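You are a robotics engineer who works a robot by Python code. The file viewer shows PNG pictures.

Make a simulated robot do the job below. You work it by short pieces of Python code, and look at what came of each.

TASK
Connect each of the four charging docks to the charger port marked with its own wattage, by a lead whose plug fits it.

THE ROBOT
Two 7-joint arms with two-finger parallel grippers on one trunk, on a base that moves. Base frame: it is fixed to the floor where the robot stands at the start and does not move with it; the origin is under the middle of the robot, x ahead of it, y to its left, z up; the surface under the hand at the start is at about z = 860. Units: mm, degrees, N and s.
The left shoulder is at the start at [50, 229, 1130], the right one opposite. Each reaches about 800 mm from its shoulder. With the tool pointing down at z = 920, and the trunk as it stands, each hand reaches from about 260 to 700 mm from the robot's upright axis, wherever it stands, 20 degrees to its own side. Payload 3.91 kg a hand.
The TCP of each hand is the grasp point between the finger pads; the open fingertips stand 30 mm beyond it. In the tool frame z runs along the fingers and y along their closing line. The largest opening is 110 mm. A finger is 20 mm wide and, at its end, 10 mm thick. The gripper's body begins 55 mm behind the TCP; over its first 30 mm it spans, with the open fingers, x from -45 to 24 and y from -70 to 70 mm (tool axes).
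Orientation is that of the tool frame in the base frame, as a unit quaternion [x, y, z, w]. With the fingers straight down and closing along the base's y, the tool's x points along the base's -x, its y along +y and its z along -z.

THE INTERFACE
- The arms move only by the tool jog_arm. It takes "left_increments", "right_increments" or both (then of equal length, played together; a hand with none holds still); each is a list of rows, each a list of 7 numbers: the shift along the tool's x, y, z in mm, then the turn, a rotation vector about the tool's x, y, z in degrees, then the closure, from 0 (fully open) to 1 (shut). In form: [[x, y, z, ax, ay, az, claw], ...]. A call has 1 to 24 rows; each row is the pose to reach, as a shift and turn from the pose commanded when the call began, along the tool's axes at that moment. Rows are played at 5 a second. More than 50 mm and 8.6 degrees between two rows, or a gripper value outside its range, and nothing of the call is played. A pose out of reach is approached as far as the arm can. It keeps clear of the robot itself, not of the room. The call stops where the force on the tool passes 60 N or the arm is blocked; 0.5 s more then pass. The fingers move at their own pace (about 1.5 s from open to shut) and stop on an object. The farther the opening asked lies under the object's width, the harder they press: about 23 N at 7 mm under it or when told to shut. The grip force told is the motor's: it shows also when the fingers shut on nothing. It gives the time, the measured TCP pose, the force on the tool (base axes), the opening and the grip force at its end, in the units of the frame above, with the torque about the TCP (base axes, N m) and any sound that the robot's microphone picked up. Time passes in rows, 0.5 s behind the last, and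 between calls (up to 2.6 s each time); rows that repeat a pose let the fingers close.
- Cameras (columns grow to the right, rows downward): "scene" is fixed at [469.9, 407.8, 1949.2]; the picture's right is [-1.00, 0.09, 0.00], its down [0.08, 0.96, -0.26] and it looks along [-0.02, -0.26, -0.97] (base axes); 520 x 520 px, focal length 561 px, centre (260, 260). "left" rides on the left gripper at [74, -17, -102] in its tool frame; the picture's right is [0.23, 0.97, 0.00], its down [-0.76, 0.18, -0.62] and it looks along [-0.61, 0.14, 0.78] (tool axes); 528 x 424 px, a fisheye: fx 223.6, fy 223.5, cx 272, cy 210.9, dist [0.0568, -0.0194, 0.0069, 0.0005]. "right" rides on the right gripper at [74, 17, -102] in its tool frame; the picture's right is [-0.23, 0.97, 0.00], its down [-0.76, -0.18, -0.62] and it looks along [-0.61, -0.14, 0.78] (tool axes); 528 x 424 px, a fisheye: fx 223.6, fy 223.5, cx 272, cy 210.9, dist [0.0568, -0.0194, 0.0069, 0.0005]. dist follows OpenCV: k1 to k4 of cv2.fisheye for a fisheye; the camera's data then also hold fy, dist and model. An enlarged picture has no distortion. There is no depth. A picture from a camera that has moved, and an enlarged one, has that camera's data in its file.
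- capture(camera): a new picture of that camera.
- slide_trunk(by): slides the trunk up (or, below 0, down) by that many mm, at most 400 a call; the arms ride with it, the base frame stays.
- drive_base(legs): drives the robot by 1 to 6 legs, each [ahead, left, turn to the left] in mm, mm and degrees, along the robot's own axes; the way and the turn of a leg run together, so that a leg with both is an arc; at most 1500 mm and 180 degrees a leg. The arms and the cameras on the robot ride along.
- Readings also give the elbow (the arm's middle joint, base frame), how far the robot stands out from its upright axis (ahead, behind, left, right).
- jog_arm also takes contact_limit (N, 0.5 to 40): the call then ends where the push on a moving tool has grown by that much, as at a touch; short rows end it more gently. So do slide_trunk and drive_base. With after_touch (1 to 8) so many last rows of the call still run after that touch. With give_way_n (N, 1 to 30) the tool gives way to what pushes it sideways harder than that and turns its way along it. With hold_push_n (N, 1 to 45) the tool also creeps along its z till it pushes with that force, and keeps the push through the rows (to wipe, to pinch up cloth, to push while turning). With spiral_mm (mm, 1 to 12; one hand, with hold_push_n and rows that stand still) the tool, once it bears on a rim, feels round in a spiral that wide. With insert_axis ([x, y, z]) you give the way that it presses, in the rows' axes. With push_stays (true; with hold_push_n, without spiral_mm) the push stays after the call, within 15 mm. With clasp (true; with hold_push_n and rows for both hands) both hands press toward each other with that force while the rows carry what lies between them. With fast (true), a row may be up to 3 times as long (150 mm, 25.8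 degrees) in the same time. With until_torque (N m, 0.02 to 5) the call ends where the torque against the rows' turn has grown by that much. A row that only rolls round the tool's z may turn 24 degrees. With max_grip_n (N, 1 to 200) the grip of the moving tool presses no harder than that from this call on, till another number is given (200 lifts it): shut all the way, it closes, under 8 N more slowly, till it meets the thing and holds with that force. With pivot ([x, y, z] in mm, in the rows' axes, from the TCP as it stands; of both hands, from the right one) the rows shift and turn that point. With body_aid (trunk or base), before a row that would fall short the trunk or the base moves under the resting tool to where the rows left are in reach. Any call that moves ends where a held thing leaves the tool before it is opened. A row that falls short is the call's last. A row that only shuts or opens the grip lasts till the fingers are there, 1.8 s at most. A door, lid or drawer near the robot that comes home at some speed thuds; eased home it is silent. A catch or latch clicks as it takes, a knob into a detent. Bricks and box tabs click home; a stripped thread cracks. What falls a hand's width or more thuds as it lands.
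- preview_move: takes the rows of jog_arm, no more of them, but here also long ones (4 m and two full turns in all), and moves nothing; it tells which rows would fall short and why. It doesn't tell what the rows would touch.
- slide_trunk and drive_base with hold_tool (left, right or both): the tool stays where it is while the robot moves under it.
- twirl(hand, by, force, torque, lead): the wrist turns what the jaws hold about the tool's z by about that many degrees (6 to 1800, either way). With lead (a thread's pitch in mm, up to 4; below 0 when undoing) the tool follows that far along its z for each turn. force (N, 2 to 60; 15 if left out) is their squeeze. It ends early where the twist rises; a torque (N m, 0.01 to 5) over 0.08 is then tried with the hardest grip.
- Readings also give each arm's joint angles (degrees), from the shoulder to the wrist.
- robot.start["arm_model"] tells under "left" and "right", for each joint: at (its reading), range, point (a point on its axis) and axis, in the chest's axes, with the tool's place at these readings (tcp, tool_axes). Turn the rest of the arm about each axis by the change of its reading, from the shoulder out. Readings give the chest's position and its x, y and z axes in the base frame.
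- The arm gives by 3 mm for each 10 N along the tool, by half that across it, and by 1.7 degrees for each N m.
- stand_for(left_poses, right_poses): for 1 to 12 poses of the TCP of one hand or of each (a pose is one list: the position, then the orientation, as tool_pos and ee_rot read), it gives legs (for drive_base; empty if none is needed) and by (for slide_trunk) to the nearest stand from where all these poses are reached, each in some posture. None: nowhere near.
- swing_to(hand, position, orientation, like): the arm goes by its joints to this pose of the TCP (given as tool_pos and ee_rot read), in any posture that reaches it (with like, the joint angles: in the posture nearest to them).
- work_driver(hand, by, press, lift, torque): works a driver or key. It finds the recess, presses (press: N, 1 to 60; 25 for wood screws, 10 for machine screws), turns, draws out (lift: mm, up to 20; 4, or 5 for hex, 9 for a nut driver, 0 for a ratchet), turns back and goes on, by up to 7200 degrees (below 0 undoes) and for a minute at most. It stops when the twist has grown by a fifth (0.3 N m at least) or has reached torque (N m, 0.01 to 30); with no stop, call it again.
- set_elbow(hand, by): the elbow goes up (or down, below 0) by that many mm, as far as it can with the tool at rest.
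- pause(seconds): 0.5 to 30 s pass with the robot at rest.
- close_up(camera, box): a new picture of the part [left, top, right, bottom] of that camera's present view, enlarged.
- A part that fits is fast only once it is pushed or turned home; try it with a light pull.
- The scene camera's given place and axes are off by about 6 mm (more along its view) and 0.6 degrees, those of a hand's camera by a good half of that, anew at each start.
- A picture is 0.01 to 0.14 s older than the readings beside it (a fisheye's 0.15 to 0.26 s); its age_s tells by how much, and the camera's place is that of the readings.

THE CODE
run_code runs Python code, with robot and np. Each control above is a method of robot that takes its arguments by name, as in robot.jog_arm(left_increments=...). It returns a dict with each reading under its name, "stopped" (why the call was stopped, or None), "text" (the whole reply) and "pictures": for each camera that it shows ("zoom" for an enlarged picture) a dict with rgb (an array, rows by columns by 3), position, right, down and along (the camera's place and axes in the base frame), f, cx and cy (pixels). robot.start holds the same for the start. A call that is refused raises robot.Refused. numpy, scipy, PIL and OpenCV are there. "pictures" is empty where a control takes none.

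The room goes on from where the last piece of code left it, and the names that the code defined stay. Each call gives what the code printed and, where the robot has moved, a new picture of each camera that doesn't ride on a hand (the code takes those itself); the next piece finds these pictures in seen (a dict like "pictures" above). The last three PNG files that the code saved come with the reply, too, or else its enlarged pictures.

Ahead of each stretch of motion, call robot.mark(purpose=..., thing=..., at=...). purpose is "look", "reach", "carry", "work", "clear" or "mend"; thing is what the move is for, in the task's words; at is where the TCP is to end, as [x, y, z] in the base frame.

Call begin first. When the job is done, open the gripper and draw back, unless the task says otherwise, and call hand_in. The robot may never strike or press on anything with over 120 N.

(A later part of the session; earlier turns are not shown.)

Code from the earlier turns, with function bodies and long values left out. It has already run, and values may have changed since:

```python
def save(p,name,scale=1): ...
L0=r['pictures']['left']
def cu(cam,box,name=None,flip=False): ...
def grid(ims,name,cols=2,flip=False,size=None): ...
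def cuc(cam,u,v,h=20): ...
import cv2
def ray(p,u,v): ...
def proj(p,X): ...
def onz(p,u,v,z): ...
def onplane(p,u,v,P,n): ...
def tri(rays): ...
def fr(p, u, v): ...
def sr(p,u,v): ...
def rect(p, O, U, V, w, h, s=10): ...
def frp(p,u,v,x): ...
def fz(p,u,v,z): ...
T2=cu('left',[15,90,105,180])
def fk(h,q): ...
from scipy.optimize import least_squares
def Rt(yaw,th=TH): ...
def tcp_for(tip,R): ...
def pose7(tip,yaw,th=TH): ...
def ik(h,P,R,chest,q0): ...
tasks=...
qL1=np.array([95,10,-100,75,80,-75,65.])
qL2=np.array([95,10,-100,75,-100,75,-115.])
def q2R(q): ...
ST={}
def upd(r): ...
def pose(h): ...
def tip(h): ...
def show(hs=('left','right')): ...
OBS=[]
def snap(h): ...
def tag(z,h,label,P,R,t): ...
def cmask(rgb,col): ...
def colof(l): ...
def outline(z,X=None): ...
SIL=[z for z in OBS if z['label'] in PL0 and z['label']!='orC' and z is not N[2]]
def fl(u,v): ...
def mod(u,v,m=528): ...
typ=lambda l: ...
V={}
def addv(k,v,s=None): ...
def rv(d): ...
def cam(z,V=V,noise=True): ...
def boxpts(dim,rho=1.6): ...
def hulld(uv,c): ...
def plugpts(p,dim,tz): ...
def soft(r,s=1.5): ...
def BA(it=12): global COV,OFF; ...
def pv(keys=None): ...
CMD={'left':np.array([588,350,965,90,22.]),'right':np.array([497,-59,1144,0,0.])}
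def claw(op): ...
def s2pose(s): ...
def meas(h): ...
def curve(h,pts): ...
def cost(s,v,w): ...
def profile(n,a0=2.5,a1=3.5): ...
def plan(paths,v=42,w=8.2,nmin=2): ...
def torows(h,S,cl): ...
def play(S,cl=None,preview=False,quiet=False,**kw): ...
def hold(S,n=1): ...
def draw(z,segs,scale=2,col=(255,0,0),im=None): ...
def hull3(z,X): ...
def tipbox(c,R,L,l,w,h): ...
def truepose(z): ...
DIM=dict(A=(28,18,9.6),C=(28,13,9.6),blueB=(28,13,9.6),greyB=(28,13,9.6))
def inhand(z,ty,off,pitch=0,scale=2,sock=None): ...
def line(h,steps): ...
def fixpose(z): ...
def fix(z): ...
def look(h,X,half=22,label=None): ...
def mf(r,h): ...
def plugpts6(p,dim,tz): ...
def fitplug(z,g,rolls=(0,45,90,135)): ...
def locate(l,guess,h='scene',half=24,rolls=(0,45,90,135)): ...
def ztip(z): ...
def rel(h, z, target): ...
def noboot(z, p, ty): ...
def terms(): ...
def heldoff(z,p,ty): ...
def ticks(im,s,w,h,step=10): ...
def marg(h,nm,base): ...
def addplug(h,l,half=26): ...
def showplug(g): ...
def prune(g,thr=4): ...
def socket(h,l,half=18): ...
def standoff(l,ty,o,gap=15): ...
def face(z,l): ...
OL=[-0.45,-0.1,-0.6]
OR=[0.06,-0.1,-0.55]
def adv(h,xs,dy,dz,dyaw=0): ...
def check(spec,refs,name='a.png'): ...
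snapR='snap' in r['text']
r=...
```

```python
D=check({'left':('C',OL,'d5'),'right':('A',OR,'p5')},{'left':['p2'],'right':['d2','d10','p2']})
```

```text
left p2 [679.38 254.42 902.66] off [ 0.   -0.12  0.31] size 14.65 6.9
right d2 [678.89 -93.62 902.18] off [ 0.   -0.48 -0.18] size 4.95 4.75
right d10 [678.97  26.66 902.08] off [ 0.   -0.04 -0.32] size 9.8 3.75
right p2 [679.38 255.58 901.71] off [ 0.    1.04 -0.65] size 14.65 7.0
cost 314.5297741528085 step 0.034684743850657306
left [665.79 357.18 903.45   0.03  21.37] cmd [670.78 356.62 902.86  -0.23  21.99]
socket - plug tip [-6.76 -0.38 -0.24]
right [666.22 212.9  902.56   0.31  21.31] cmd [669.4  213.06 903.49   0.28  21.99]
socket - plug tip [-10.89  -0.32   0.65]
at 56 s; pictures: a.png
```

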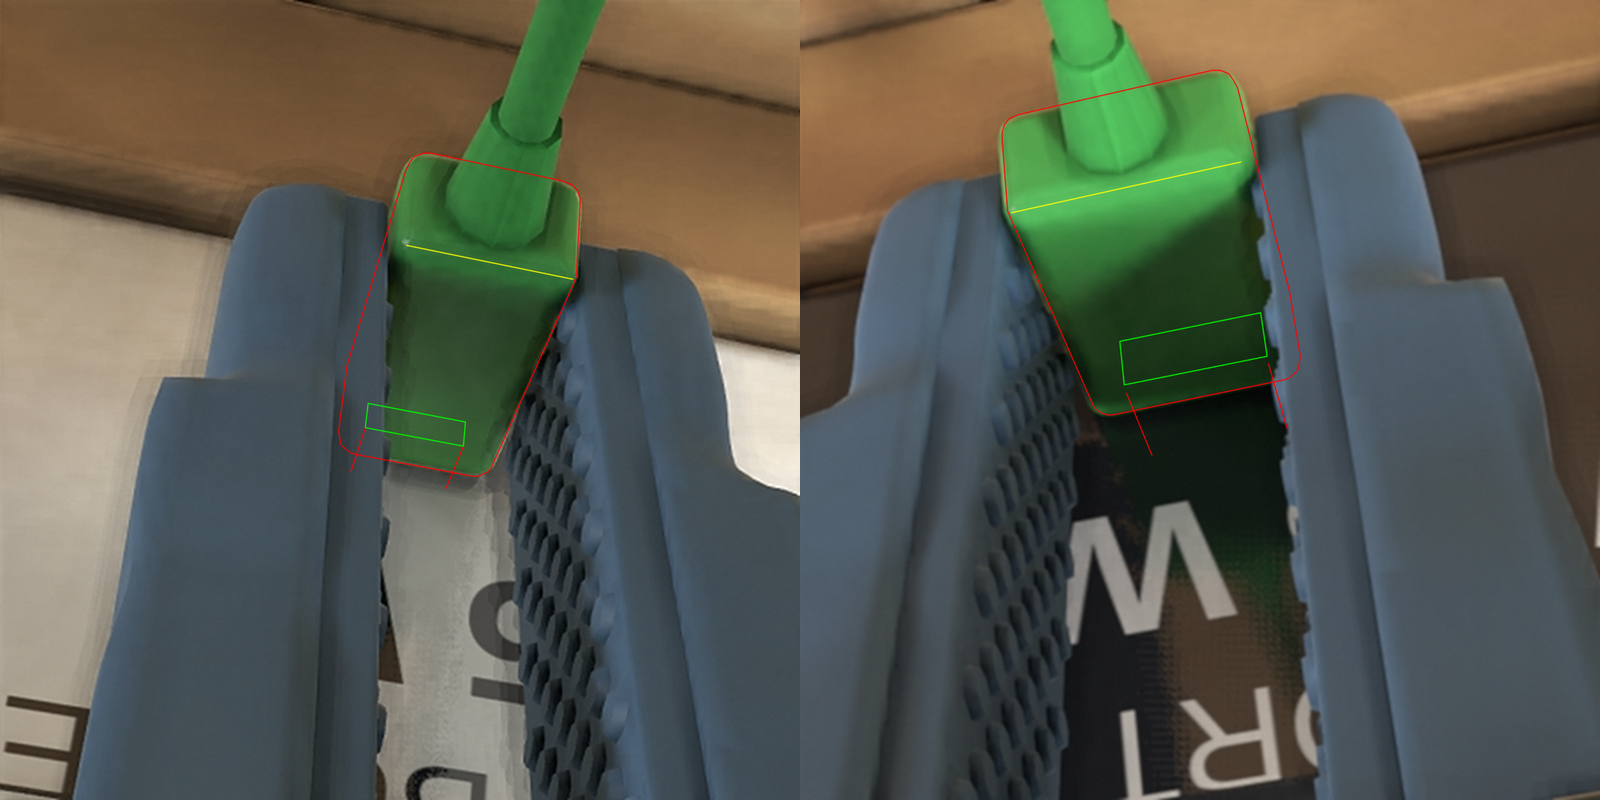

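```python
robot.mark(purpose='work',thing='green lead, light pull on both plugs',at=[654,357,931])
r=play(hold({'left':adv('left',[-3.5,-5.8,-6.6],0.2,0.2),'right':adv('right',[-3,-5,-5.6],-0.2,-0.4)},2)); print(mf(r,'left'),mf(r,'right'))
yA=V[('pl','greyA')]; yB=V[('pl','greyB')]; print(yA,yB)
p_,im1,_=locate('greyA',yA,rolls=(0,)); p_,im2,_=locate('greyB',yB,rolls=(0,)); grid([im1,im2],'a.png')
S_=plan({'right':[[653,212,930,0,22],[590,150,985,-20,22],[430,-110,965,-80,22],[yA[0]-.5,yA[1]-.5,905,yA[2],22],[yA[0]-.5,yA[1]-.5,867,yA[2],22]],
         'left':[[653,357,930,0,22],[600,400,990,10,22],[520,470,1000,35,22]]})
r=play(S_,preview=True); print(np.c_[S_['left'],S_['right']])
```

```text
["left joints allow a turn about the tool's z of: [220.0, -120.0]", "right joints allow a turn about the tool's z of: [280.0, -60.0]"]
t 57.5 stopped: None
left tip [665.12 357.52 903.76] yaw 0.2 th 22.4 roll -0.0 F [4.2, -0.4, -1.4] T [0.01, -0.12, -0.02] open 12.4 grip 22.8 q [  96   46 -102   95   75  -67   53]
right tip [665.96 213.35 903.54] yaw 0.4 th 22.3 roll -0.1 F [1.7, 1.2, -0.5] T [0.06, -0.06, 0.05] open 17.2 grip 23.1 q [  99   -7 -110   62  -94   68 -108]
   meas-cmd [0.94 0.7  0.7  0.45 0.38]
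   meas-cmd [2.16 0.49 0.45 0.17 0.27]
[4.14, -0.87, -0.58] [1.99, 1.82, -0.24]
[ 391.86 -142.68  -89.65] [391.11 329.65  90.43]
greyA scene [ 391.77 -142.96  -89.92   -4.43] cost 104.1
greyB scene [391.04 329.57  90.12  -1.05] cost 23.7
16 rows: every row is in reach
[[ 662.42  356.97  907.1    -0.17   21.99  659.53  211.5   911.91   -0.15   21.99]
 [ 657.33  358.35  917.27    0.21   21.99  645.3   201.    930.78   -3.38   22.  ]
 [ 648.7   362.6   931.47    1.26   22.    621.62  176.43  949.96  -10.5    22.  ]
 [ 639.01  368.92  944.9     2.76   22.    598.46  148.13  961.72  -18.24   22.  ]
 [ 628.85  376.61  957.31    4.56   22.    576.33  118.33  968.57  -25.97   22.  ]
 [ 617.88  385.6   968.13    6.83   22.    554.73   87.25  971.97  -33.71   22.  ]
 [ 605.61  395.92  976.3     9.85   22.    533.38   55.35  972.83  -41.45   22.  ]
 [ 592.88  406.76  982.5    13.26   22.    512.11   22.97  971.56  -49.18   22.  ]
 [ 580.65  417.26  987.12   16.7    22.    490.78   -9.68  968.19  -56.92   22.  ]
 [ 568.81  427.49  990.73   20.14   22.    469.21  -42.4   962.43  -64.66   22.  ]
 [ 557.23  437.53  993.62   23.58   22.    447.07  -74.88  953.36  -72.39   22.  ]
 [ 545.85  447.43  995.99   27.02   22.    424.57 -105.37  938.8   -79.84   22.  ]
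 [ 534.92  456.96  997.89   30.37   22.    404.45 -129.68  915.77  -86.01   22.  ]
 [ 526.75  464.1   999.11   32.9    22.    394.13 -140.58  890.84  -88.92   22.  ]
 [ 521.79  468.43  999.77   34.44   22.    391.55 -143.01  873.45  -89.6    22.  ]
 [ 520.    470.   1000.     35.     22.    391.36 -143.18  867.    -89.65   22.  ]]
at 58 s; pictures: scene, a.png
```

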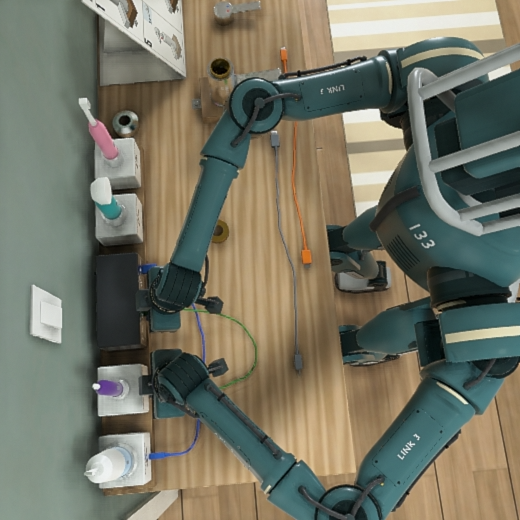

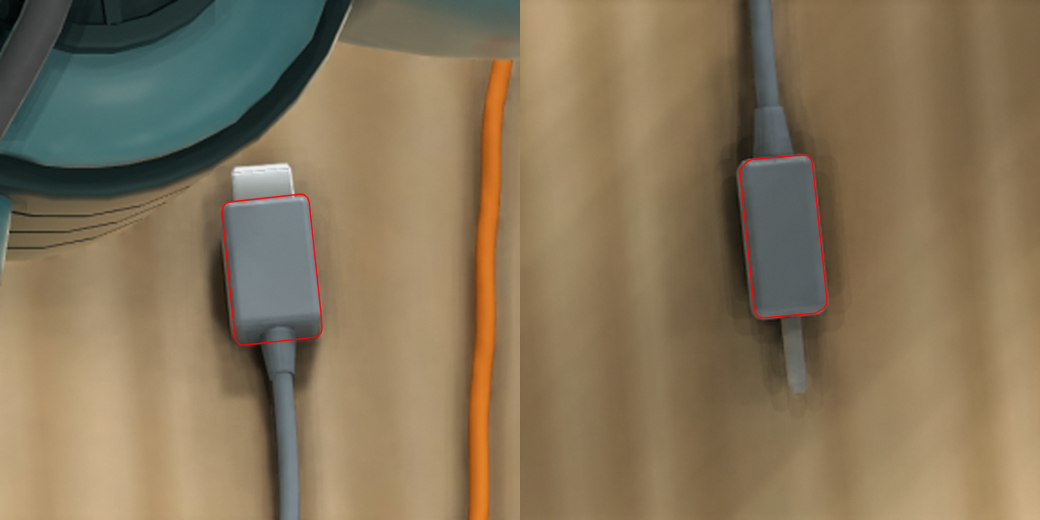

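```python
robot.mark(purpose='clear',thing='green lead',at=[654,357,931])
r=play({h:CMD[h][None] for h in CMD},{'left':claw(28),'right':claw(33)},quiet=True)
robot.mark(purpose='reach',thing='grey lead, charger plug',at=[392,-132,893])
r=play(S_)
```

```text
["left joints allow a turn about the tool's z of: [220.0, -120.0]", "right joints allow a turn about the tool's z of: [280.0, -60.0]"]
["left joints allow a turn about the tool's z of: [250.0, -80.0]", "right joints allow a turn about the tool's z of: [180.0, -160.0]"]
t 62.7 stopped: None
right tip [ 391.58 -143.02  867.02] yaw -89.8 th 22.2 roll 0.3 F [-0.3, -1.1, 0.4] T [-0.01, -0.03, 0.0] open 33.2 grip 0.1 q [ 111   50 -128  137  -99   88   -5]
left tip [ 520.17  468.47 1000.95] yaw 35.2 th 21.8 roll -0.2 F [-0.6, -0.3, 0.8] T [0.01, 0.0, -0.04] open 27.6 grip 0.1 q [110  72 -97 122  79 -94  84]
   meas-cmd [ 0.22  0.15  0.02 -0.13  0.18]
   meas-cmd [ 0.17 -1.53  0.95  0.18 -0.16]
at 63 s; pictures: scene
```

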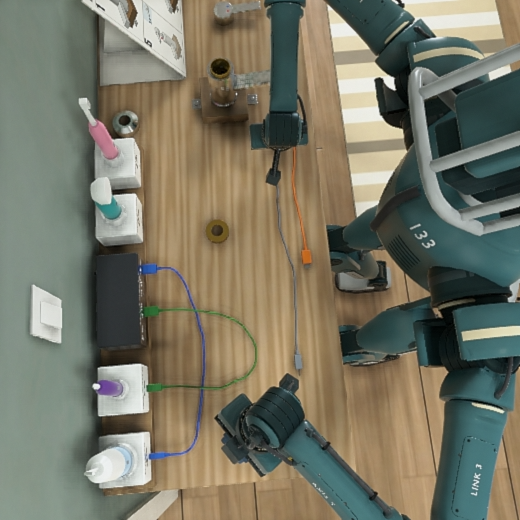

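```python
def edgefit(z,X,sc=None,win=1.0,n=90,mask=None):
    # move points of the model's outline to the strongest colour edge nearby
    c=cam(z); uv=proj(c,X); i=cv2.convexHull(uv.astype(np.float32),returnPoints=False)[:,0]; H=uv[np.r_[i,i[0]]]
    s=np.r_[0,np.cumsum(np.linalg.norm(np.diff(H,axis=0),axis=1))]; t=np.linspace(0,s[-1],n,endpoint=False)
    f=lambda t:np.stack([np.interp(t%s[-1],s,H[:,0]),np.interp(t%s[-1],s,H[:,1])],1)
    p=f(t); d=f(t+2)-f(t-2); d/=np.linalg.norm(d,axis=1)[:,None]; nn=np.stack([d[:,1],-d[:,0]],1)
    sc=c['f']/np.dot(X.mean(0)-c['position'],c['along']); im=cv2.GaussianBlur(z['rgb'].astype(np.float32),(0,0),1.0); a=np.arange(-win*sc,win*sc,.25); out=[]
    for q,m,dd in zip(p,nn,d):
        pr=0
        for o in(-2,0,2):
            P=(q+o*dd+a[:,None]*m).astype(np.float32); pr=pr+cv2.remap(im,P[None,:,0],P[None,:,1],cv2.INTER_LINEAR)[0]/3
        g=np.linalg.norm(np.gradient(pr,axis=0),axis=1); k=np.argmax(g)
        if g[k]>1.2 and 0<k<len(a)-1: out.append(q+a[k]*m)
    return np.array(out)
def addplug2(h,l,half=45,win=2.5):
    p=V[('pl',l)]; g=look(h,[p[0],p[1],865],half,l); dm=V[('dim',typ(l))]; tz=V['tz'][0]; q=p.copy(); c=cam(g)
    for w in [win,win/2,0.7]:
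        g['c']=edgefit(g,plugpts(q,dm,tz),win=w); noboot(g,np.r_[q,0],typ(l))
        s=least_squares(lambda d:soft(hulld(proj(c,plugpts(q+d-1,dm,tz)),g['c'])/1.5),np.ones(3),diff_step=1e-2); q=q+s.x-1
    g['nb']=1; SIL.append(g); return g
zR=addplug2('right','greyA'); BA(6)
oR=heldoff(zR,np.r_[V[('pl','greyA')],0],'A'); print(ztip(zR),oR,V[('pl','greyA')],CMD['right']); showplug(zR).resize((1056,1056)).save('a.png')
save(cu('scene',[90,240,310,460]),'b.png',2)
```

```text
cost 328.77245967489 step 0.4480760634385824
[ 391.39 -143.4   867.84  -89.79   22.2 ] [-0.75  0.75 -3.27] [ 392.15 -142.66  -89.75] [ 391.36 -143.18  867.    -89.65   22.  ]
at 63 s; pictures: a.png, b.png
```

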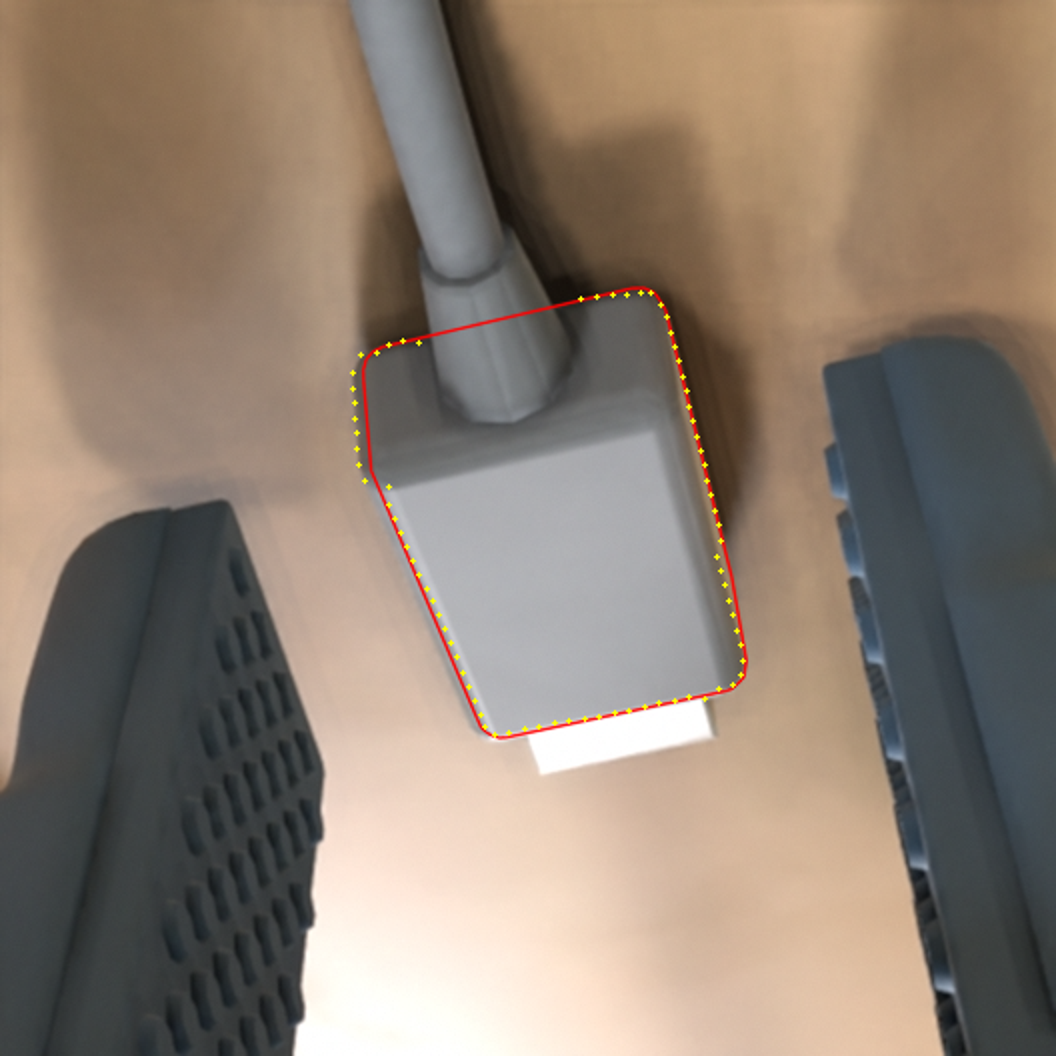

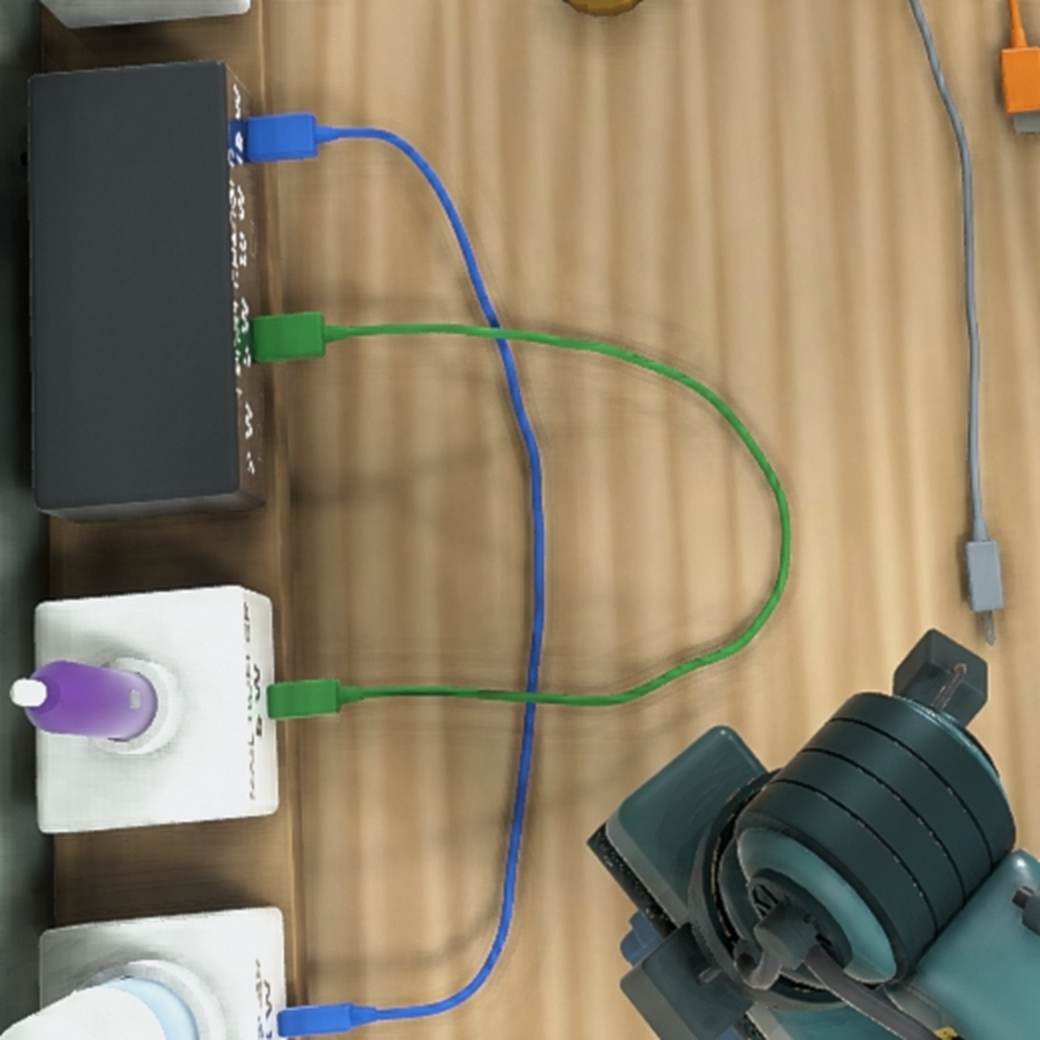

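```python
im=socket('right','d2',14)
tR=CMD['right']+[0.5,0.6,-2.5,0,0]
robot.mark(purpose='reach',thing='grey lead, charger plug',at=[392,-132,893])
r=play({'right':np.array([tR,tR])},{'right':[claw(30),1]}); im.save('a.png')
```

```text
right d2 no view
["right joints allow a turn about the tool's z of: [180.0, -160.0]"]
t 63.4 stopped: None
right tip [ 392.68 -141.72  864.32] yaw -89.8 th 22.2 roll 0.3 F [-0.8, -0.7, -0.7] T [-0.01, -0.02, 0.02] open 16.9 grip 22.9 q [ 111   49 -128  137  -99   88   -5]
   meas-cmd [ 0.82  0.85 -0.18 -0.13  0.18]
at 63 s; pictures: scene, a.png
```

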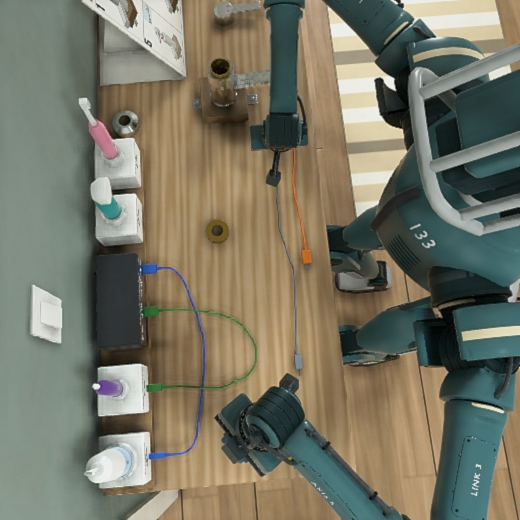

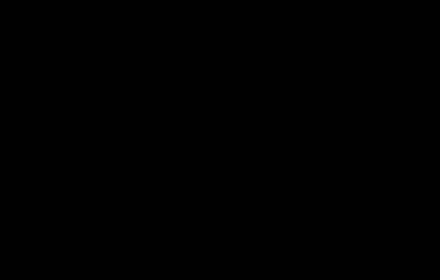

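```python
im=socket('right','d2',14)
zR=look('right',tip('right'),45); BA(6)
oR=heldoff(zR,np.r_[V[('pl','greyA')],0],'A'); print(ztip(zR),oR,CMD['right'])
DIM['A']=(27.8,17.9,9.85)
inhand(zR,'A',[oR[0],-0.1,oR[2]])[0].save('a.png')
so=np.array(standoff('p2','A',[oR[0],-0.1,oR[2]],gap=14))+[-1.2,0.5,0.6,0,0]; print(so)
S_=plan({'right':[[394,-135,935,-88,22],[500,-30,1010,-50,22],[600,200,990,-5,22],[622,so[1],915,0,22],so+[-8,0,0,0,0],so]})
r=play(S_,preview=True); print(S_['right'])
```

```text
right d2 no view
cost 322.52979017517146 step 0.16522954686857674
[ 392.84 -141.96  864.02  -89.8    22.21] [ 0.69 -0.68  0.54] [ 391.86 -142.58  864.5   -89.65   22.  ]
[639.6  255.25 902.4    0.    22.  ]
17 rows: every row is in reach
[[ 392.52 -141.16  874.5   -89.29   22.  ]
 [ 397.59 -134.33  899.38  -87.19   22.  ]
 [ 412.96 -116.32  931.12  -81.33   22.  ]
 [ 433.8   -91.98  954.86  -73.52   22.  ]
 [ 454.78  -66.26  970.73  -65.62   22.  ]
 [ 475.46  -39.    981.93  -57.73   22.  ]
 [ 495.65   -9.57  989.77  -49.83   22.  ]
 [ 515.21   22.57  994.68  -41.93   22.  ]
 [ 534.24   57.34  996.62  -34.04   22.  ]
 [ 552.79   94.53  995.32  -26.18   22.  ]
 [ 570.21  132.3   990.45  -18.73   22.  ]
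 [ 586.46  169.6   981.25  -11.89   22.  ]
 [ 601.47  204.83  965.52   -6.04   22.  ]
 [ 614.21  233.87  941.47   -2.06   22.  ]
 [ 623.41  249.61  917.9    -0.51   22.  ]
 [ 633.32  255.02  904.07   -0.02   22.  ]
 [ 639.6   255.25  902.4     0.     22.  ]]
at 63 s; pictures: scene, a.png
```

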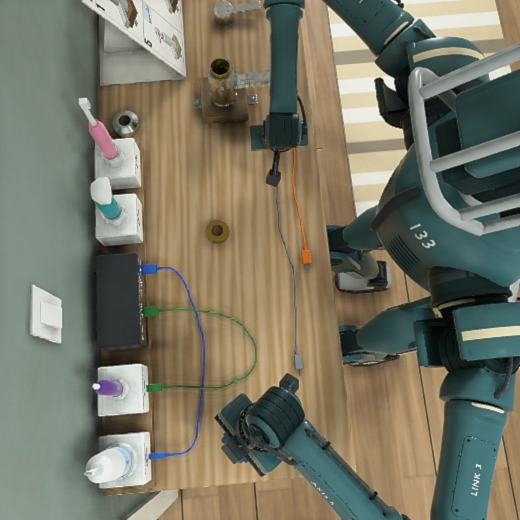

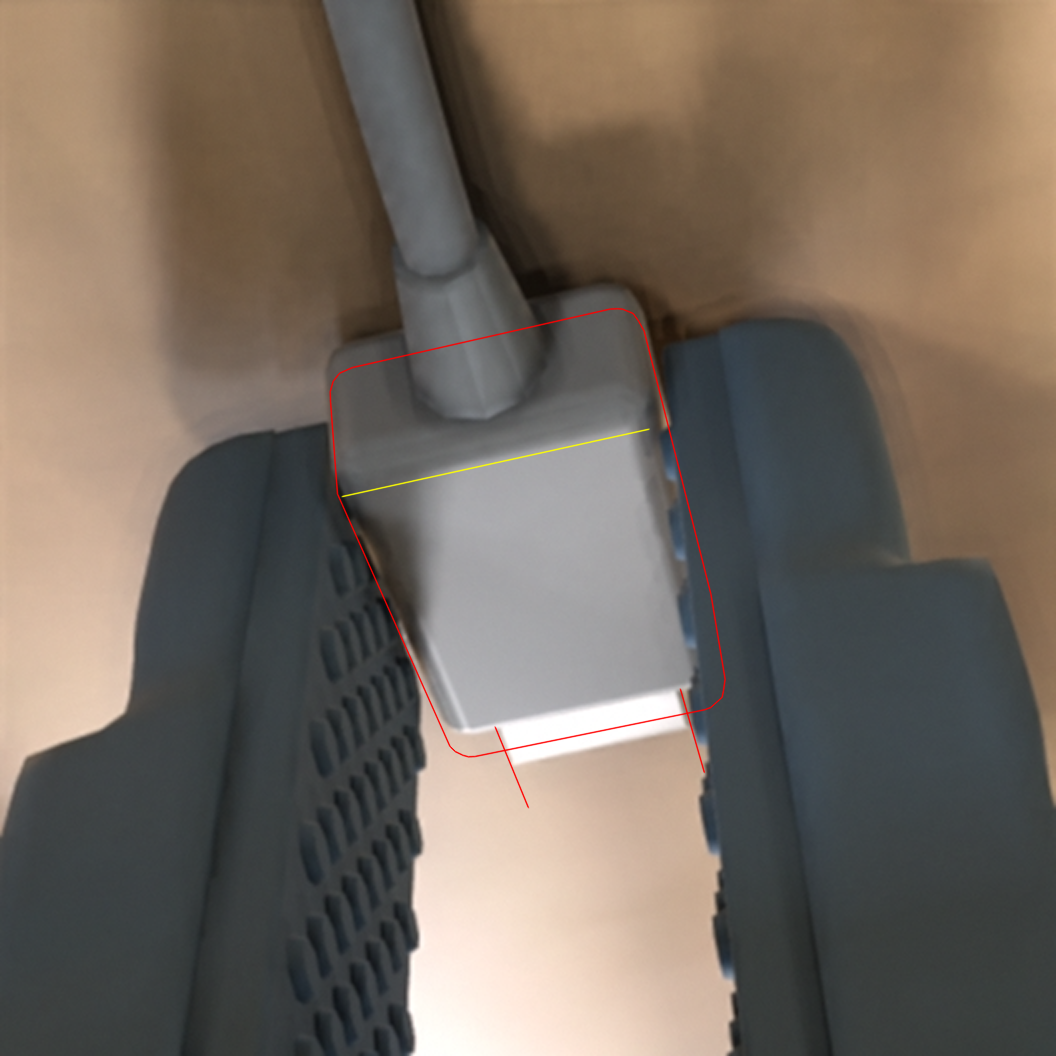

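```python
OR=[-0.15,-0.1,-0.6]
so=np.array(standoff('p2','A',OR,gap=5))+[-1.3,0.4,0.5,0.2,0]; print(so)
S_=plan({'right':[[394,-135,935,-88,22],[500,-30,1010,-50,22],[595,205,990,-5,22],[620,so[1],912,0,22],so+[-16,0,0,0,0],so+[-7,0,0,0,0]]})
S_={'right':np.vstack([S_['right'],so+[-3,0,0,0,0],so])}
r=play(S_,preview=True); print(S_['right'][-7:])
if 'every row' in r['text']:
    robot.mark(purpose='carry',thing='grey lead, charger plug to the 2 W port',at=[639,255,931])
    r=play(S_)
```

```text
[649.34 255.15 903.44   0.2   22.  ]
19 rows: every row is in reach
[[597.98 208.14 964.29  -5.98  22.  ]
 [611.68 236.02 939.35  -2.    22.  ]
 [623.05 250.46 915.86  -0.39  22.  ]
 [635.84 255.01 904.39   0.17  22.  ]
 [642.34 255.15 903.44   0.2   22.  ]
 [646.34 255.15 903.44   0.2   22.  ]
 [649.34 255.15 903.44   0.2   22.  ]]
["right joints allow a turn about the tool's z of: [280.0, -60.0]"]
t 67.5 stopped: None
right tip [650.94 253.77 901.99] yaw -0.2 th 22.0 roll -0.2 F [0.2, 0.5, -0.6] T [-0.01, -0.01, 0.0] open 16.9 grip 23.3 q [  96  -14 -107   55  -96   72 -108]
   meas-cmd [ 1.6  -1.38 -1.45 -0.36  0.01]
at 68 s; pictures: scene
```

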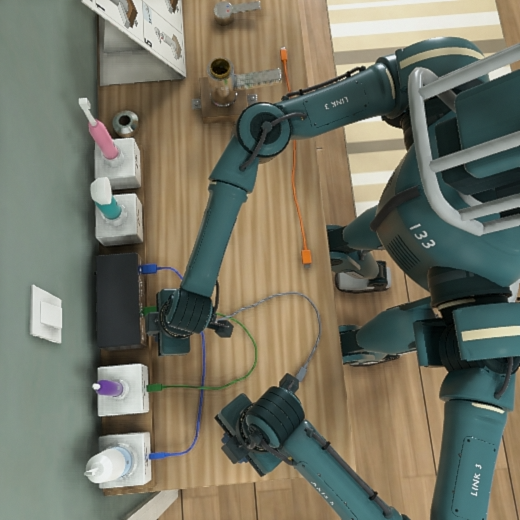

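```python
D=check({'right':('A',OR,'p2')},{'right':['d2','d10','p10','d5']})
zR=OBS[-1]; face(zR,'p2').save('c.png')
save(cu('scene',[180,200,400,420]),'b.png',2)
```

```text
right d2 [679.06 -87.02 903.86] off [0.   6.06 1.51] size 4.8 4.6
right d10 [679.1   30.58 903.77] off [0.   3.8  1.38] size 9.6 3.75
right p10 [679.31 172.04 903.66] off [0.   1.4  1.32] size 14.4 6.85
right d5 hidden
cost 331.5050786593112 step 0.25153960293918287
right [649.82 253.52 901.94  -0.28  21.95] cmd [649.34 255.15 903.44   0.2   22.  ]
socket - plug tip [5.88 1.34 1.09]
at 68 s; pictures: a.png, c.png, b.png
```

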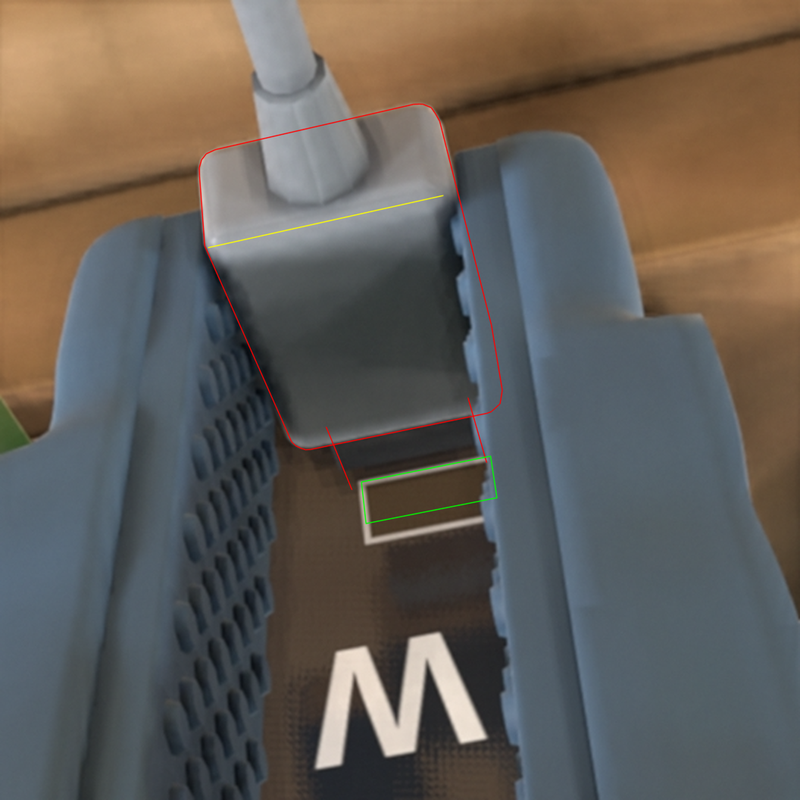

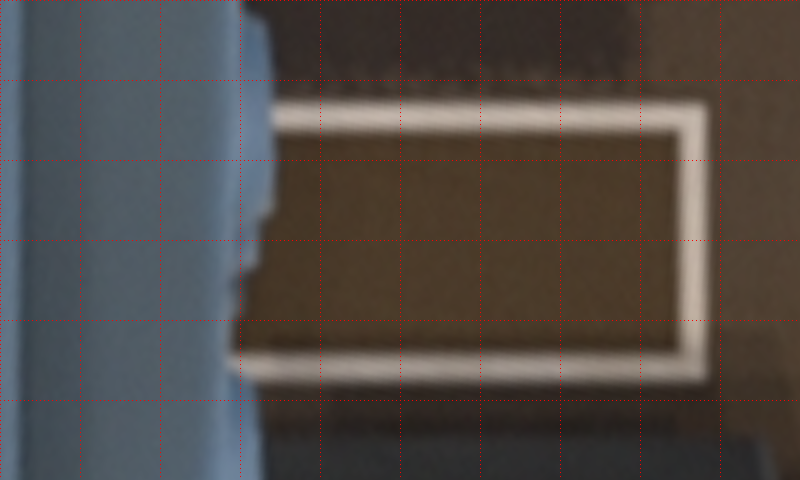

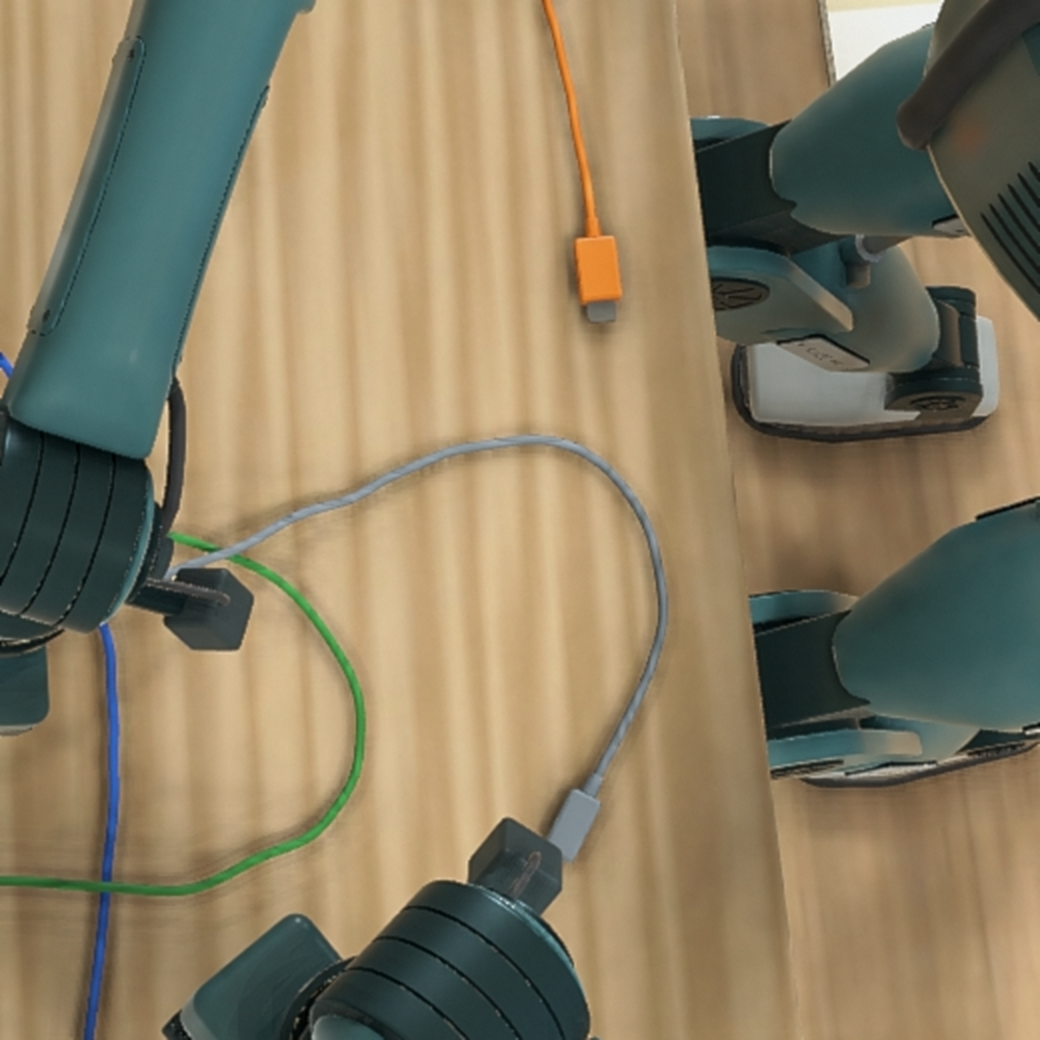

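```python
robot.mark(purpose='work',thing='grey lead, charger plug into the 2 W port',at=[654,255,931])
r=play(hold({'right':adv('right',[1.2,3,4.6,6.2,8,10,12,14,16,18,19.7,21],0.45,0.5)},2),contact_limit=16); print(mf(r,'right'))
if 'snap' in r['text'] and not r['stopped']:
    robot.mark(purpose='work',thing='grey lead, light pull on the charger plug',at=[654,255,931])
    r=play(hold({'right':adv('right',[-3.3,-5.7,-6.7],0,0)},2)); print(mf(r,'right'))
```

```text
["right joints allow a turn about the tool's z of: [290.0, -50.0]", 'heard: snap']
t 70.5 stopped: None
right tip [665.25 255.56 903.03] yaw -0.1 th 21.2 roll -0.5 F [-10.6, -1.8, 0.5] T [-0.05, 0.21, -0.03] open 16.9 grip 23.0 q [  95  -17 -106   47  -94   72 -113]
   meas-cmd [-5.09 -0.03 -0.91 -0.28 -0.8 ]
[-10.84, -2.54, 0.62]
["right joints allow a turn about the tool's z of: [280.0, -60.0]"]
t 71.7 stopped: None
right tip [665.34 255.5  902.89] yaw -0.0 th 22.0 roll 0.0 F [2.2, 2.9, -1.6] T [0.1, 0.03, 0.09] open 16.9 grip 23.1 q [  95  -16 -106   50  -95   71 -112]
   meas-cmd [ 1.71 -0.1  -1.05 -0.2   0.01]
[0.72, 2.04, -0.57]
at 72 s; pictures: scene
```

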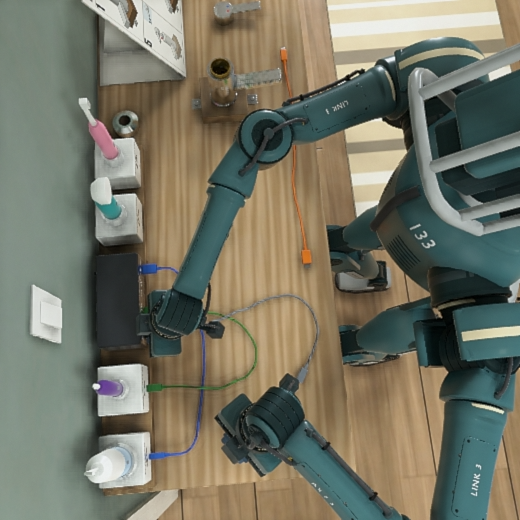

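```python
D=check({'right':('A',OR,'p2')},{'right':['d2','d10','p10']})
```

```text
right d2 [679.12 -91.82 902.56] off [0.   1.33 0.15] size 4.9 4.7
right d10 [679.21  27.15 902.47] off [0.   0.42 0.04] size 9.75 3.8
right p10 [679.38 170.58 902.19] off [ 0.   -0.02 -0.23] size 14.65 6.95
cost 331.37260420039604 step 0.2102270046424451
right [666.09 255.3  902.86  -0.    21.98] cmd [663.64 255.6  903.94   0.2   22.  ]
socket - plug tip [-10.39  -0.57   0.14]
at 72 s; pictures: a.png
```

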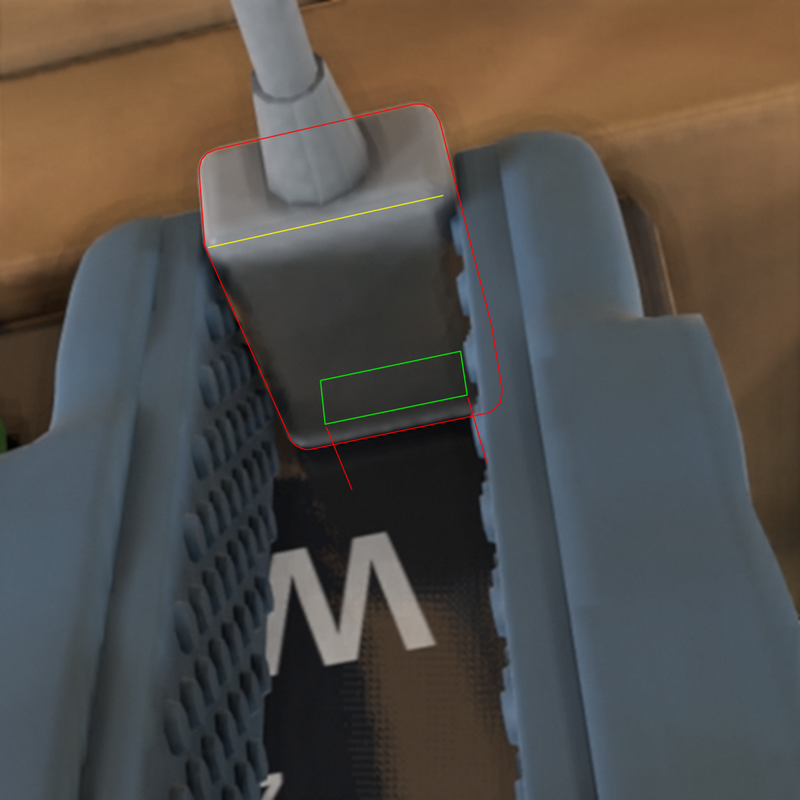

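```python
z=look('scene',[385,355,865],30,'greyB'); save(z,'a.png',2)
tasks['greyB']=([385,355,865],58); tasks['orA2']=([356,365,900],85); tasks['orC']=([352,-125,865],-90)
def marg2(h,nm,base):
    tp,yaw=tasks[nm]; Rb=rv([0,0,base[3]]); R=Rt(yaw); P=tcp_for(tp,R); c=np.array(base[:3],float)
    best=None
    for q0 in ([qL1,np.array([70,30,-90,110,60,-95,160.])] if h=='left' and nm=='orA' else [qL1 if h=='left' else qL2]):
        q,e,m,el=ik(h,Rb.T@(P-c),Rb.T@R,np.zeros(3),q0); v=(m if e<1 else -e)
        if best is None or v>best: best=v
    return best
names=[('left',n) for n in['greyB','d2','orA','orA2','p10']]+[('right',n) for n in['orC','d10']]
res=[]
for x in [30,70]:
  for y in [-130,-90,-50]:
    for zt in [1130,1200,1270]:
      for yw in [0,15]:
        m=[marg2(h,n,(x,y,zt,yw)) for h,n in names]; res.append((min(m),(x,y,zt,yw),np.round(m)))
res.sort(key=lambda t:-t[0]); print(names)
for t in res[:10]: print(t)
```

```text
[('left', 'greyB'), ('left', 'd2'), ('left', 'orA'), ('left', 'orA2'), ('left', 'p10'), ('right', 'orC'), ('right', 'd10')]
(np.float64(8.698021331059842), (70, -130, 1270, 15), array([36.,  9., 12., 33., 42., 28., 21.]))
(np.float64(4.2605484530377), (70, -130, 1200, 15), array([29., 12.,  4., 27., 46., 29., 24.]))
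(np.float64(2.3655081814307017), (30, -130, 1130, 15), array([32.,  2.,  8., 23., 38., 29., 21.]))
(np.float64(1.5899339255277027), (70, -130, 1130, 15), array([24., 13.,  2., 21., 44., 26., 25.]))
(np.float64(0.39296734710751124), (70, -90, 1270, 0), array([22., 28.,  2., 19., 51., 25.,  0.]))
(np.float64(2.842170943040401e-14), (70, -90, 1130, 15), array([20.,  6.,  0., 20., 43., 19., 33.]))
(np.float64(2.842170943040401e-14), (70, -90, 1200, 15), array([24.,  4.,  0., 23., 42., 23., 32.]))
(np.float64(2.842170943040401e-14), (70, -50, 1270, 0), array([19., 20.,  0., 15., 49., 27., 12.]))
(np.float64(-1.1386295389610634), (70, -90, 1270, 15), array([32., -1.,  7., 29., 39., 28., 30.]))
(np.float64(-1.6787499844568468), (30, -130, 1200, 15), array([36., -2.,  9., 28., 36., 28., 19.]))
at 72 s; pictures: a.png
```

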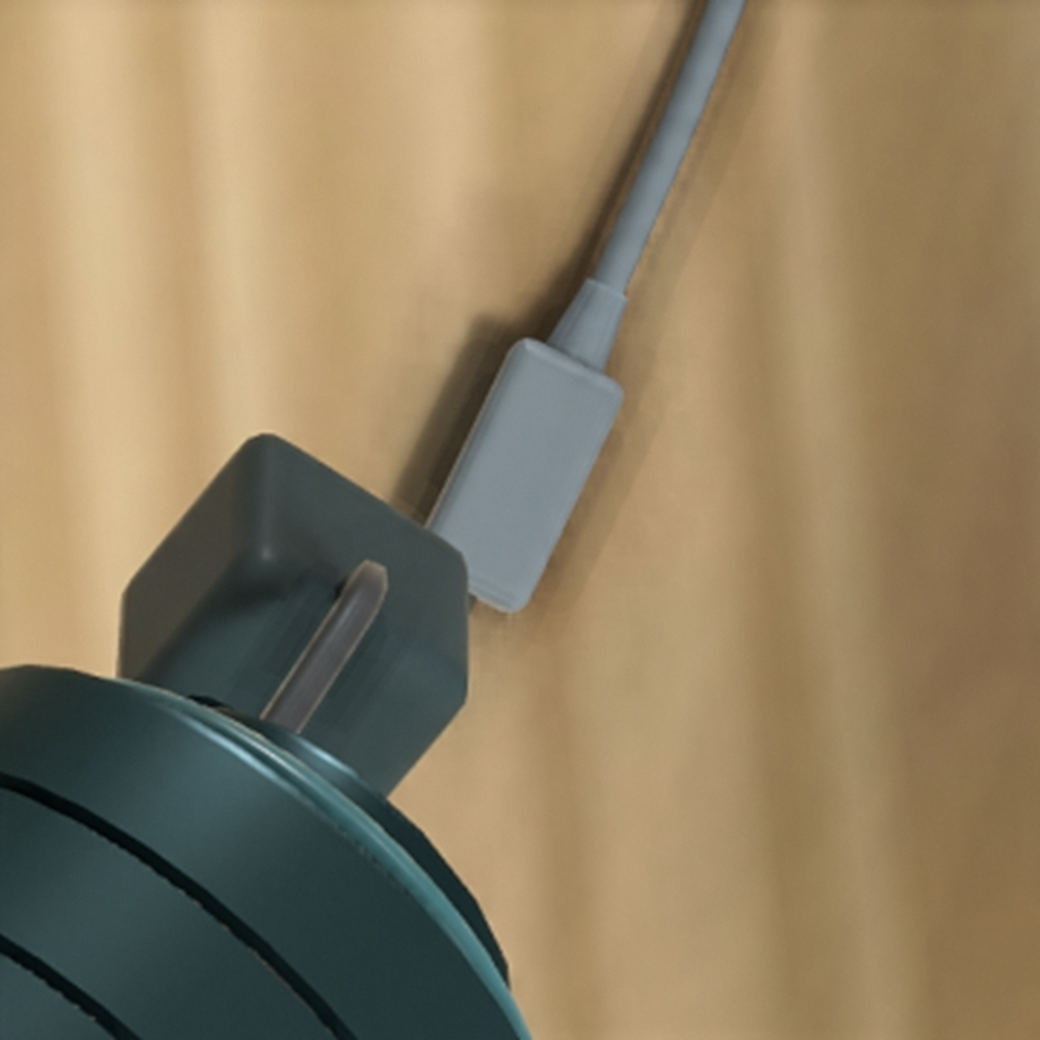

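```python
print('leg foot',onz(T2,833-528,300,0),onz(T2,836-528,312,0), onz(L0,228/2,108/2,0), onz(L0,640/2,165/2,0))
res=[]
for x in [70,90]:
  for y in [-180,-150,-120]:
    for zt in [1230,1270]:
      for yw in [0,10,15]:
        m=[marg2(h,n,(x,y,zt,yw)) for h,n in names]; res.append((round(min(m),1),(x,y,zt,yw),np.round(m)))
res.sort(key=lambda t:-t[0])
for t in res[:6]: print(t)
for t in res:
    if t[1][3]==0: print(t)
print(ST['trunk travel left (down, up)'],ST['chest position'])
```

```text
leg foot [ 330.46 -706.4     0.  ] [ 360.72 -707.45    0.  ] [ 346.43 -715.36    0.  ] [343.8 493.1   0. ]
(np.float64(12.7), (90, -180, 1230, 15), array([34., 23., 13., 32., 50., 22., 13.]))
(np.float64(12.5), (70, -150, 1270, 15), array([38., 13., 14., 34., 43., 28., 16.]))
(np.float64(12.3), (90, -150, 1270, 15), array([35., 17., 12., 32., 48., 27., 18.]))
(np.float64(10.1), (90, -180, 1270, 15), array([39., 22., 15., 36., 50., 23., 10.]))
(np.float64(10.0), (70, -150, 1230, 15), array([34., 15., 10., 31., 46., 28., 18.]))
(np.float64(9.4), (70, -180, 1230, 15), array([38., 20., 15., 34., 48., 24.,  9.]))
(np.float64(0.0), (90, -120, 1230, 0), array([18., 37.,  0., 15., 49., 19.,  0.]))
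(np.float64(-6.2), (90, -120, 1270, 0), array([23., 35.,  5., 19., 51., 19., -6.]))
(np.float64(-9.7), (70, -120, 1230, 0), array([ 21.,  34.,   0.,  18.,  49.,  19., -10.]))
(np.float64(-15.8), (70, -120, 1270, 0), array([ 26.,  33.,   7.,  22.,  52.,  20., -16.]))
(np.float64(-18.5), (90, -150, 1230, 0), array([ 22.,  42.,   4.,  19.,  50.,  14., -18.]))
(np.float64(-24.1), (90, -150, 1270, 0), array([ 27.,  40.,   8.,  23.,  53.,  15., -24.]))
(np.float64(-27.2), (70, -150, 1230, 0), array([ 25.,  39.,   5.,  22.,  50.,  15., -27.]))
(np.float64(-33.2), (70, -150, 1270, 0), array([ 29.,  38.,  10.,  26.,  53.,  15., -33.]))
(np.float64(-37.3), (90, -180, 1230, 0), array([ 26.,  42.,   8.,  24.,  51.,  10., -37.]))
(np.float64(-42.8), (90, -180, 1270, 0), array([ 31.,  44.,  11.,  27.,  54.,  10., -43.]))
(np.float64(-45.6), (70, -180, 1230, 0), array([ 29.,  43.,  11.,  26.,  51.,  10., -46.]))
(np.float64(-51.4), (70, -180, 1270, 0), array([ 34.,  42.,  13.,  30.,  54.,  11., -51.]))
[-351.0, 152.0] [90.5, 125.4, 1130.6]
at 72 s; pictures: none, as the robot has not moved
```

```python
S_=plan({'right':[[653,255,932,0,22],[600,200,985,-10,22],[525,30,1000,-30,22]]})
r=play(S_,preview=True)
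assert 'every row' in r['text']
robot.mark(purpose='clear',thing='grey lead, charger plug',at=[515,36,1028])
r=play({'right':CMD['right'][None]},{'right':claw(33)},quiet=True)
r=play(S_)
robot.mark(purpose='reach',thing='grey lead, pin plug',at=[379,345,893])
r=upd(robot.slide_trunk(by=130)); print(ST['stopped'],ST['chest position'])
r=upd(robot.drive_base(legs=[[-10,-285,15]])); print(r['text'])
for h in CMD:
    CMD[h][2]+=130; CMD[h][:2]=(rv([0,0,15])@np.r_[CMD[h][:2]-[90,125],0])[:2]+[80,-160]; CMD[h][3]+=15
    print(h,CMD[h],meas(h)-CMD[h])
```

```text
10 rows: every row is in reach
["right joints allow a turn about the tool's z of: [280.0, -60.0]"]
["right joints allow a turn about the tool's z of: [240.0, -100.0]"]
t 74.9 stopped: None
right tip [ 525.39   28.45 1000.19] yaw -30.0 th 22.0 roll 0.2 F [-0.8, -0.8, 0.1] T [0.01, -0.01, -0.04] open 32.8 grip 0.1 q [ 118   26 -106  114  -89   87  -64]
   meas-cmd [ 0.39 -1.55  0.19  0.03  0.04]
None [89.2, 125.0, 1258.9]
time: 80.3
left_tool_pos: [437.5, 274.2, 1158.6]
left_ee_rot: [-0.415, 0.89, 0.079, 0.173]
left_ft_force: [-0.3, -0.1, -0.4]
left_wrist_torque: [0.01, 0.02, 0.01]
left_opening: 27.6
left_grip_force: 0.1
left_joint angles: [110.8, 71.5, -98.2, 122.4, 79.8, -94.3, 84.2]
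left_elbow: [140.5, 378.6, 1295.8]
right_tool_pos: [551.9, -138.7, 1157.4]
right_ee_rot: [0.129, 0.973, -0.025, 0.189]
right_ft_force: [-0.3, -0.2, 0.1]
right_wrist_torque: [-0.04, 0.0, 0.03]
right_opening: 32.8
right_grip_force: 0.0
right_joint angles: [117.9, 25.5, -105.6, 113.9, -88.2, 86.9, -64.7]
right_elbow: [500.9, -412.8, 1387.1]
trunk travel left (down, up): [-479.0, 24.0]
robot x, y, heading: [119.4, -159.0, 14.9]
stands out: [456.0, 295.0, 581.0, 407.0]
chest position: [117.4, -159.6, 1259.8]
chest axes: [[0.9667, 0.2559, 0.0003], [-0.2559, 0.9667, -0.0001], [-0.0003, 0.0, 1.0]]
left [ 406.06  284.54 1130.     50.     22.  ] [38.71 -1.81  0.77 -0.03 -0.08]
right [ 524.77 -139.18 1130.    -15.     22.  ] [37.98 -2.45 -0.42 -0.1  -0.02]
at 80 s; pictures: scene
```

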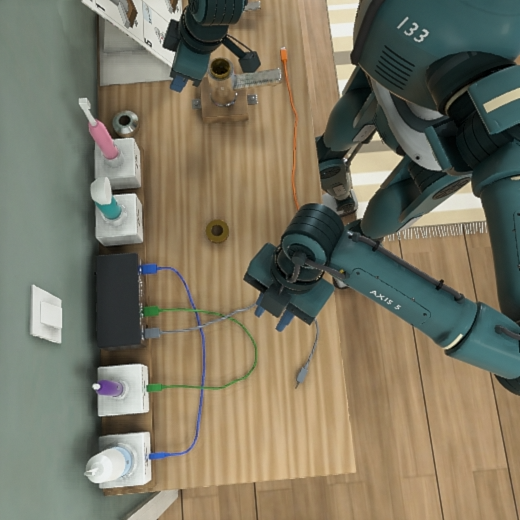

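```python
for h in CMD: CMD[h]+=[38.0,-0.8,0,-0.1,0]
print(names,[round(marg2(h,n,(118,-160,1260,14.9))) for h,n in names])
pY,im,z=locate('greyB',[385,355,58],rolls=(0,)); im.resize((780,780)).save('a.png'); print(V[('dim','greyB')])
zl=look('left',[pY[0],pY[1],865],20,'greyB'); save(zl,'b.png',2)
S_=plan({'left':[[400,335,1020,pY[2],22],[pY[0],pY[1],930,pY[2],22],[pY[0],pY[1],868,pY[2],22]],
         'right':[[530,-270,1120,-25,22],[480,-400,1100,-40,22]]})
r=play(S_,preview=True)
```

```text
[('left', 'greyB'), ('left', 'd2'), ('left', 'orA'), ('left', 'orA2'), ('left', 'p10'), ('right', 'orC'), ('right', 'd10')] [31, 23, 11, 28, 51, 23, 19]
greyB scene [386.8  356.02  58.49  -3.91] cost 21.2
[27.57 12.34 11.52]
10 rows: right hand would fall short: row 7, 8, 9, 10 (row 7: joint 4 at its end (1 is at the shoulder); short by 11.0 mm and 1.0 degrees; the last pose is in reach with the trunk moved by -100.0 mm; with body_aid the robot looks for a place from which the rows are in reach)
at 80 s; pictures: scene, a.png, b.png
```

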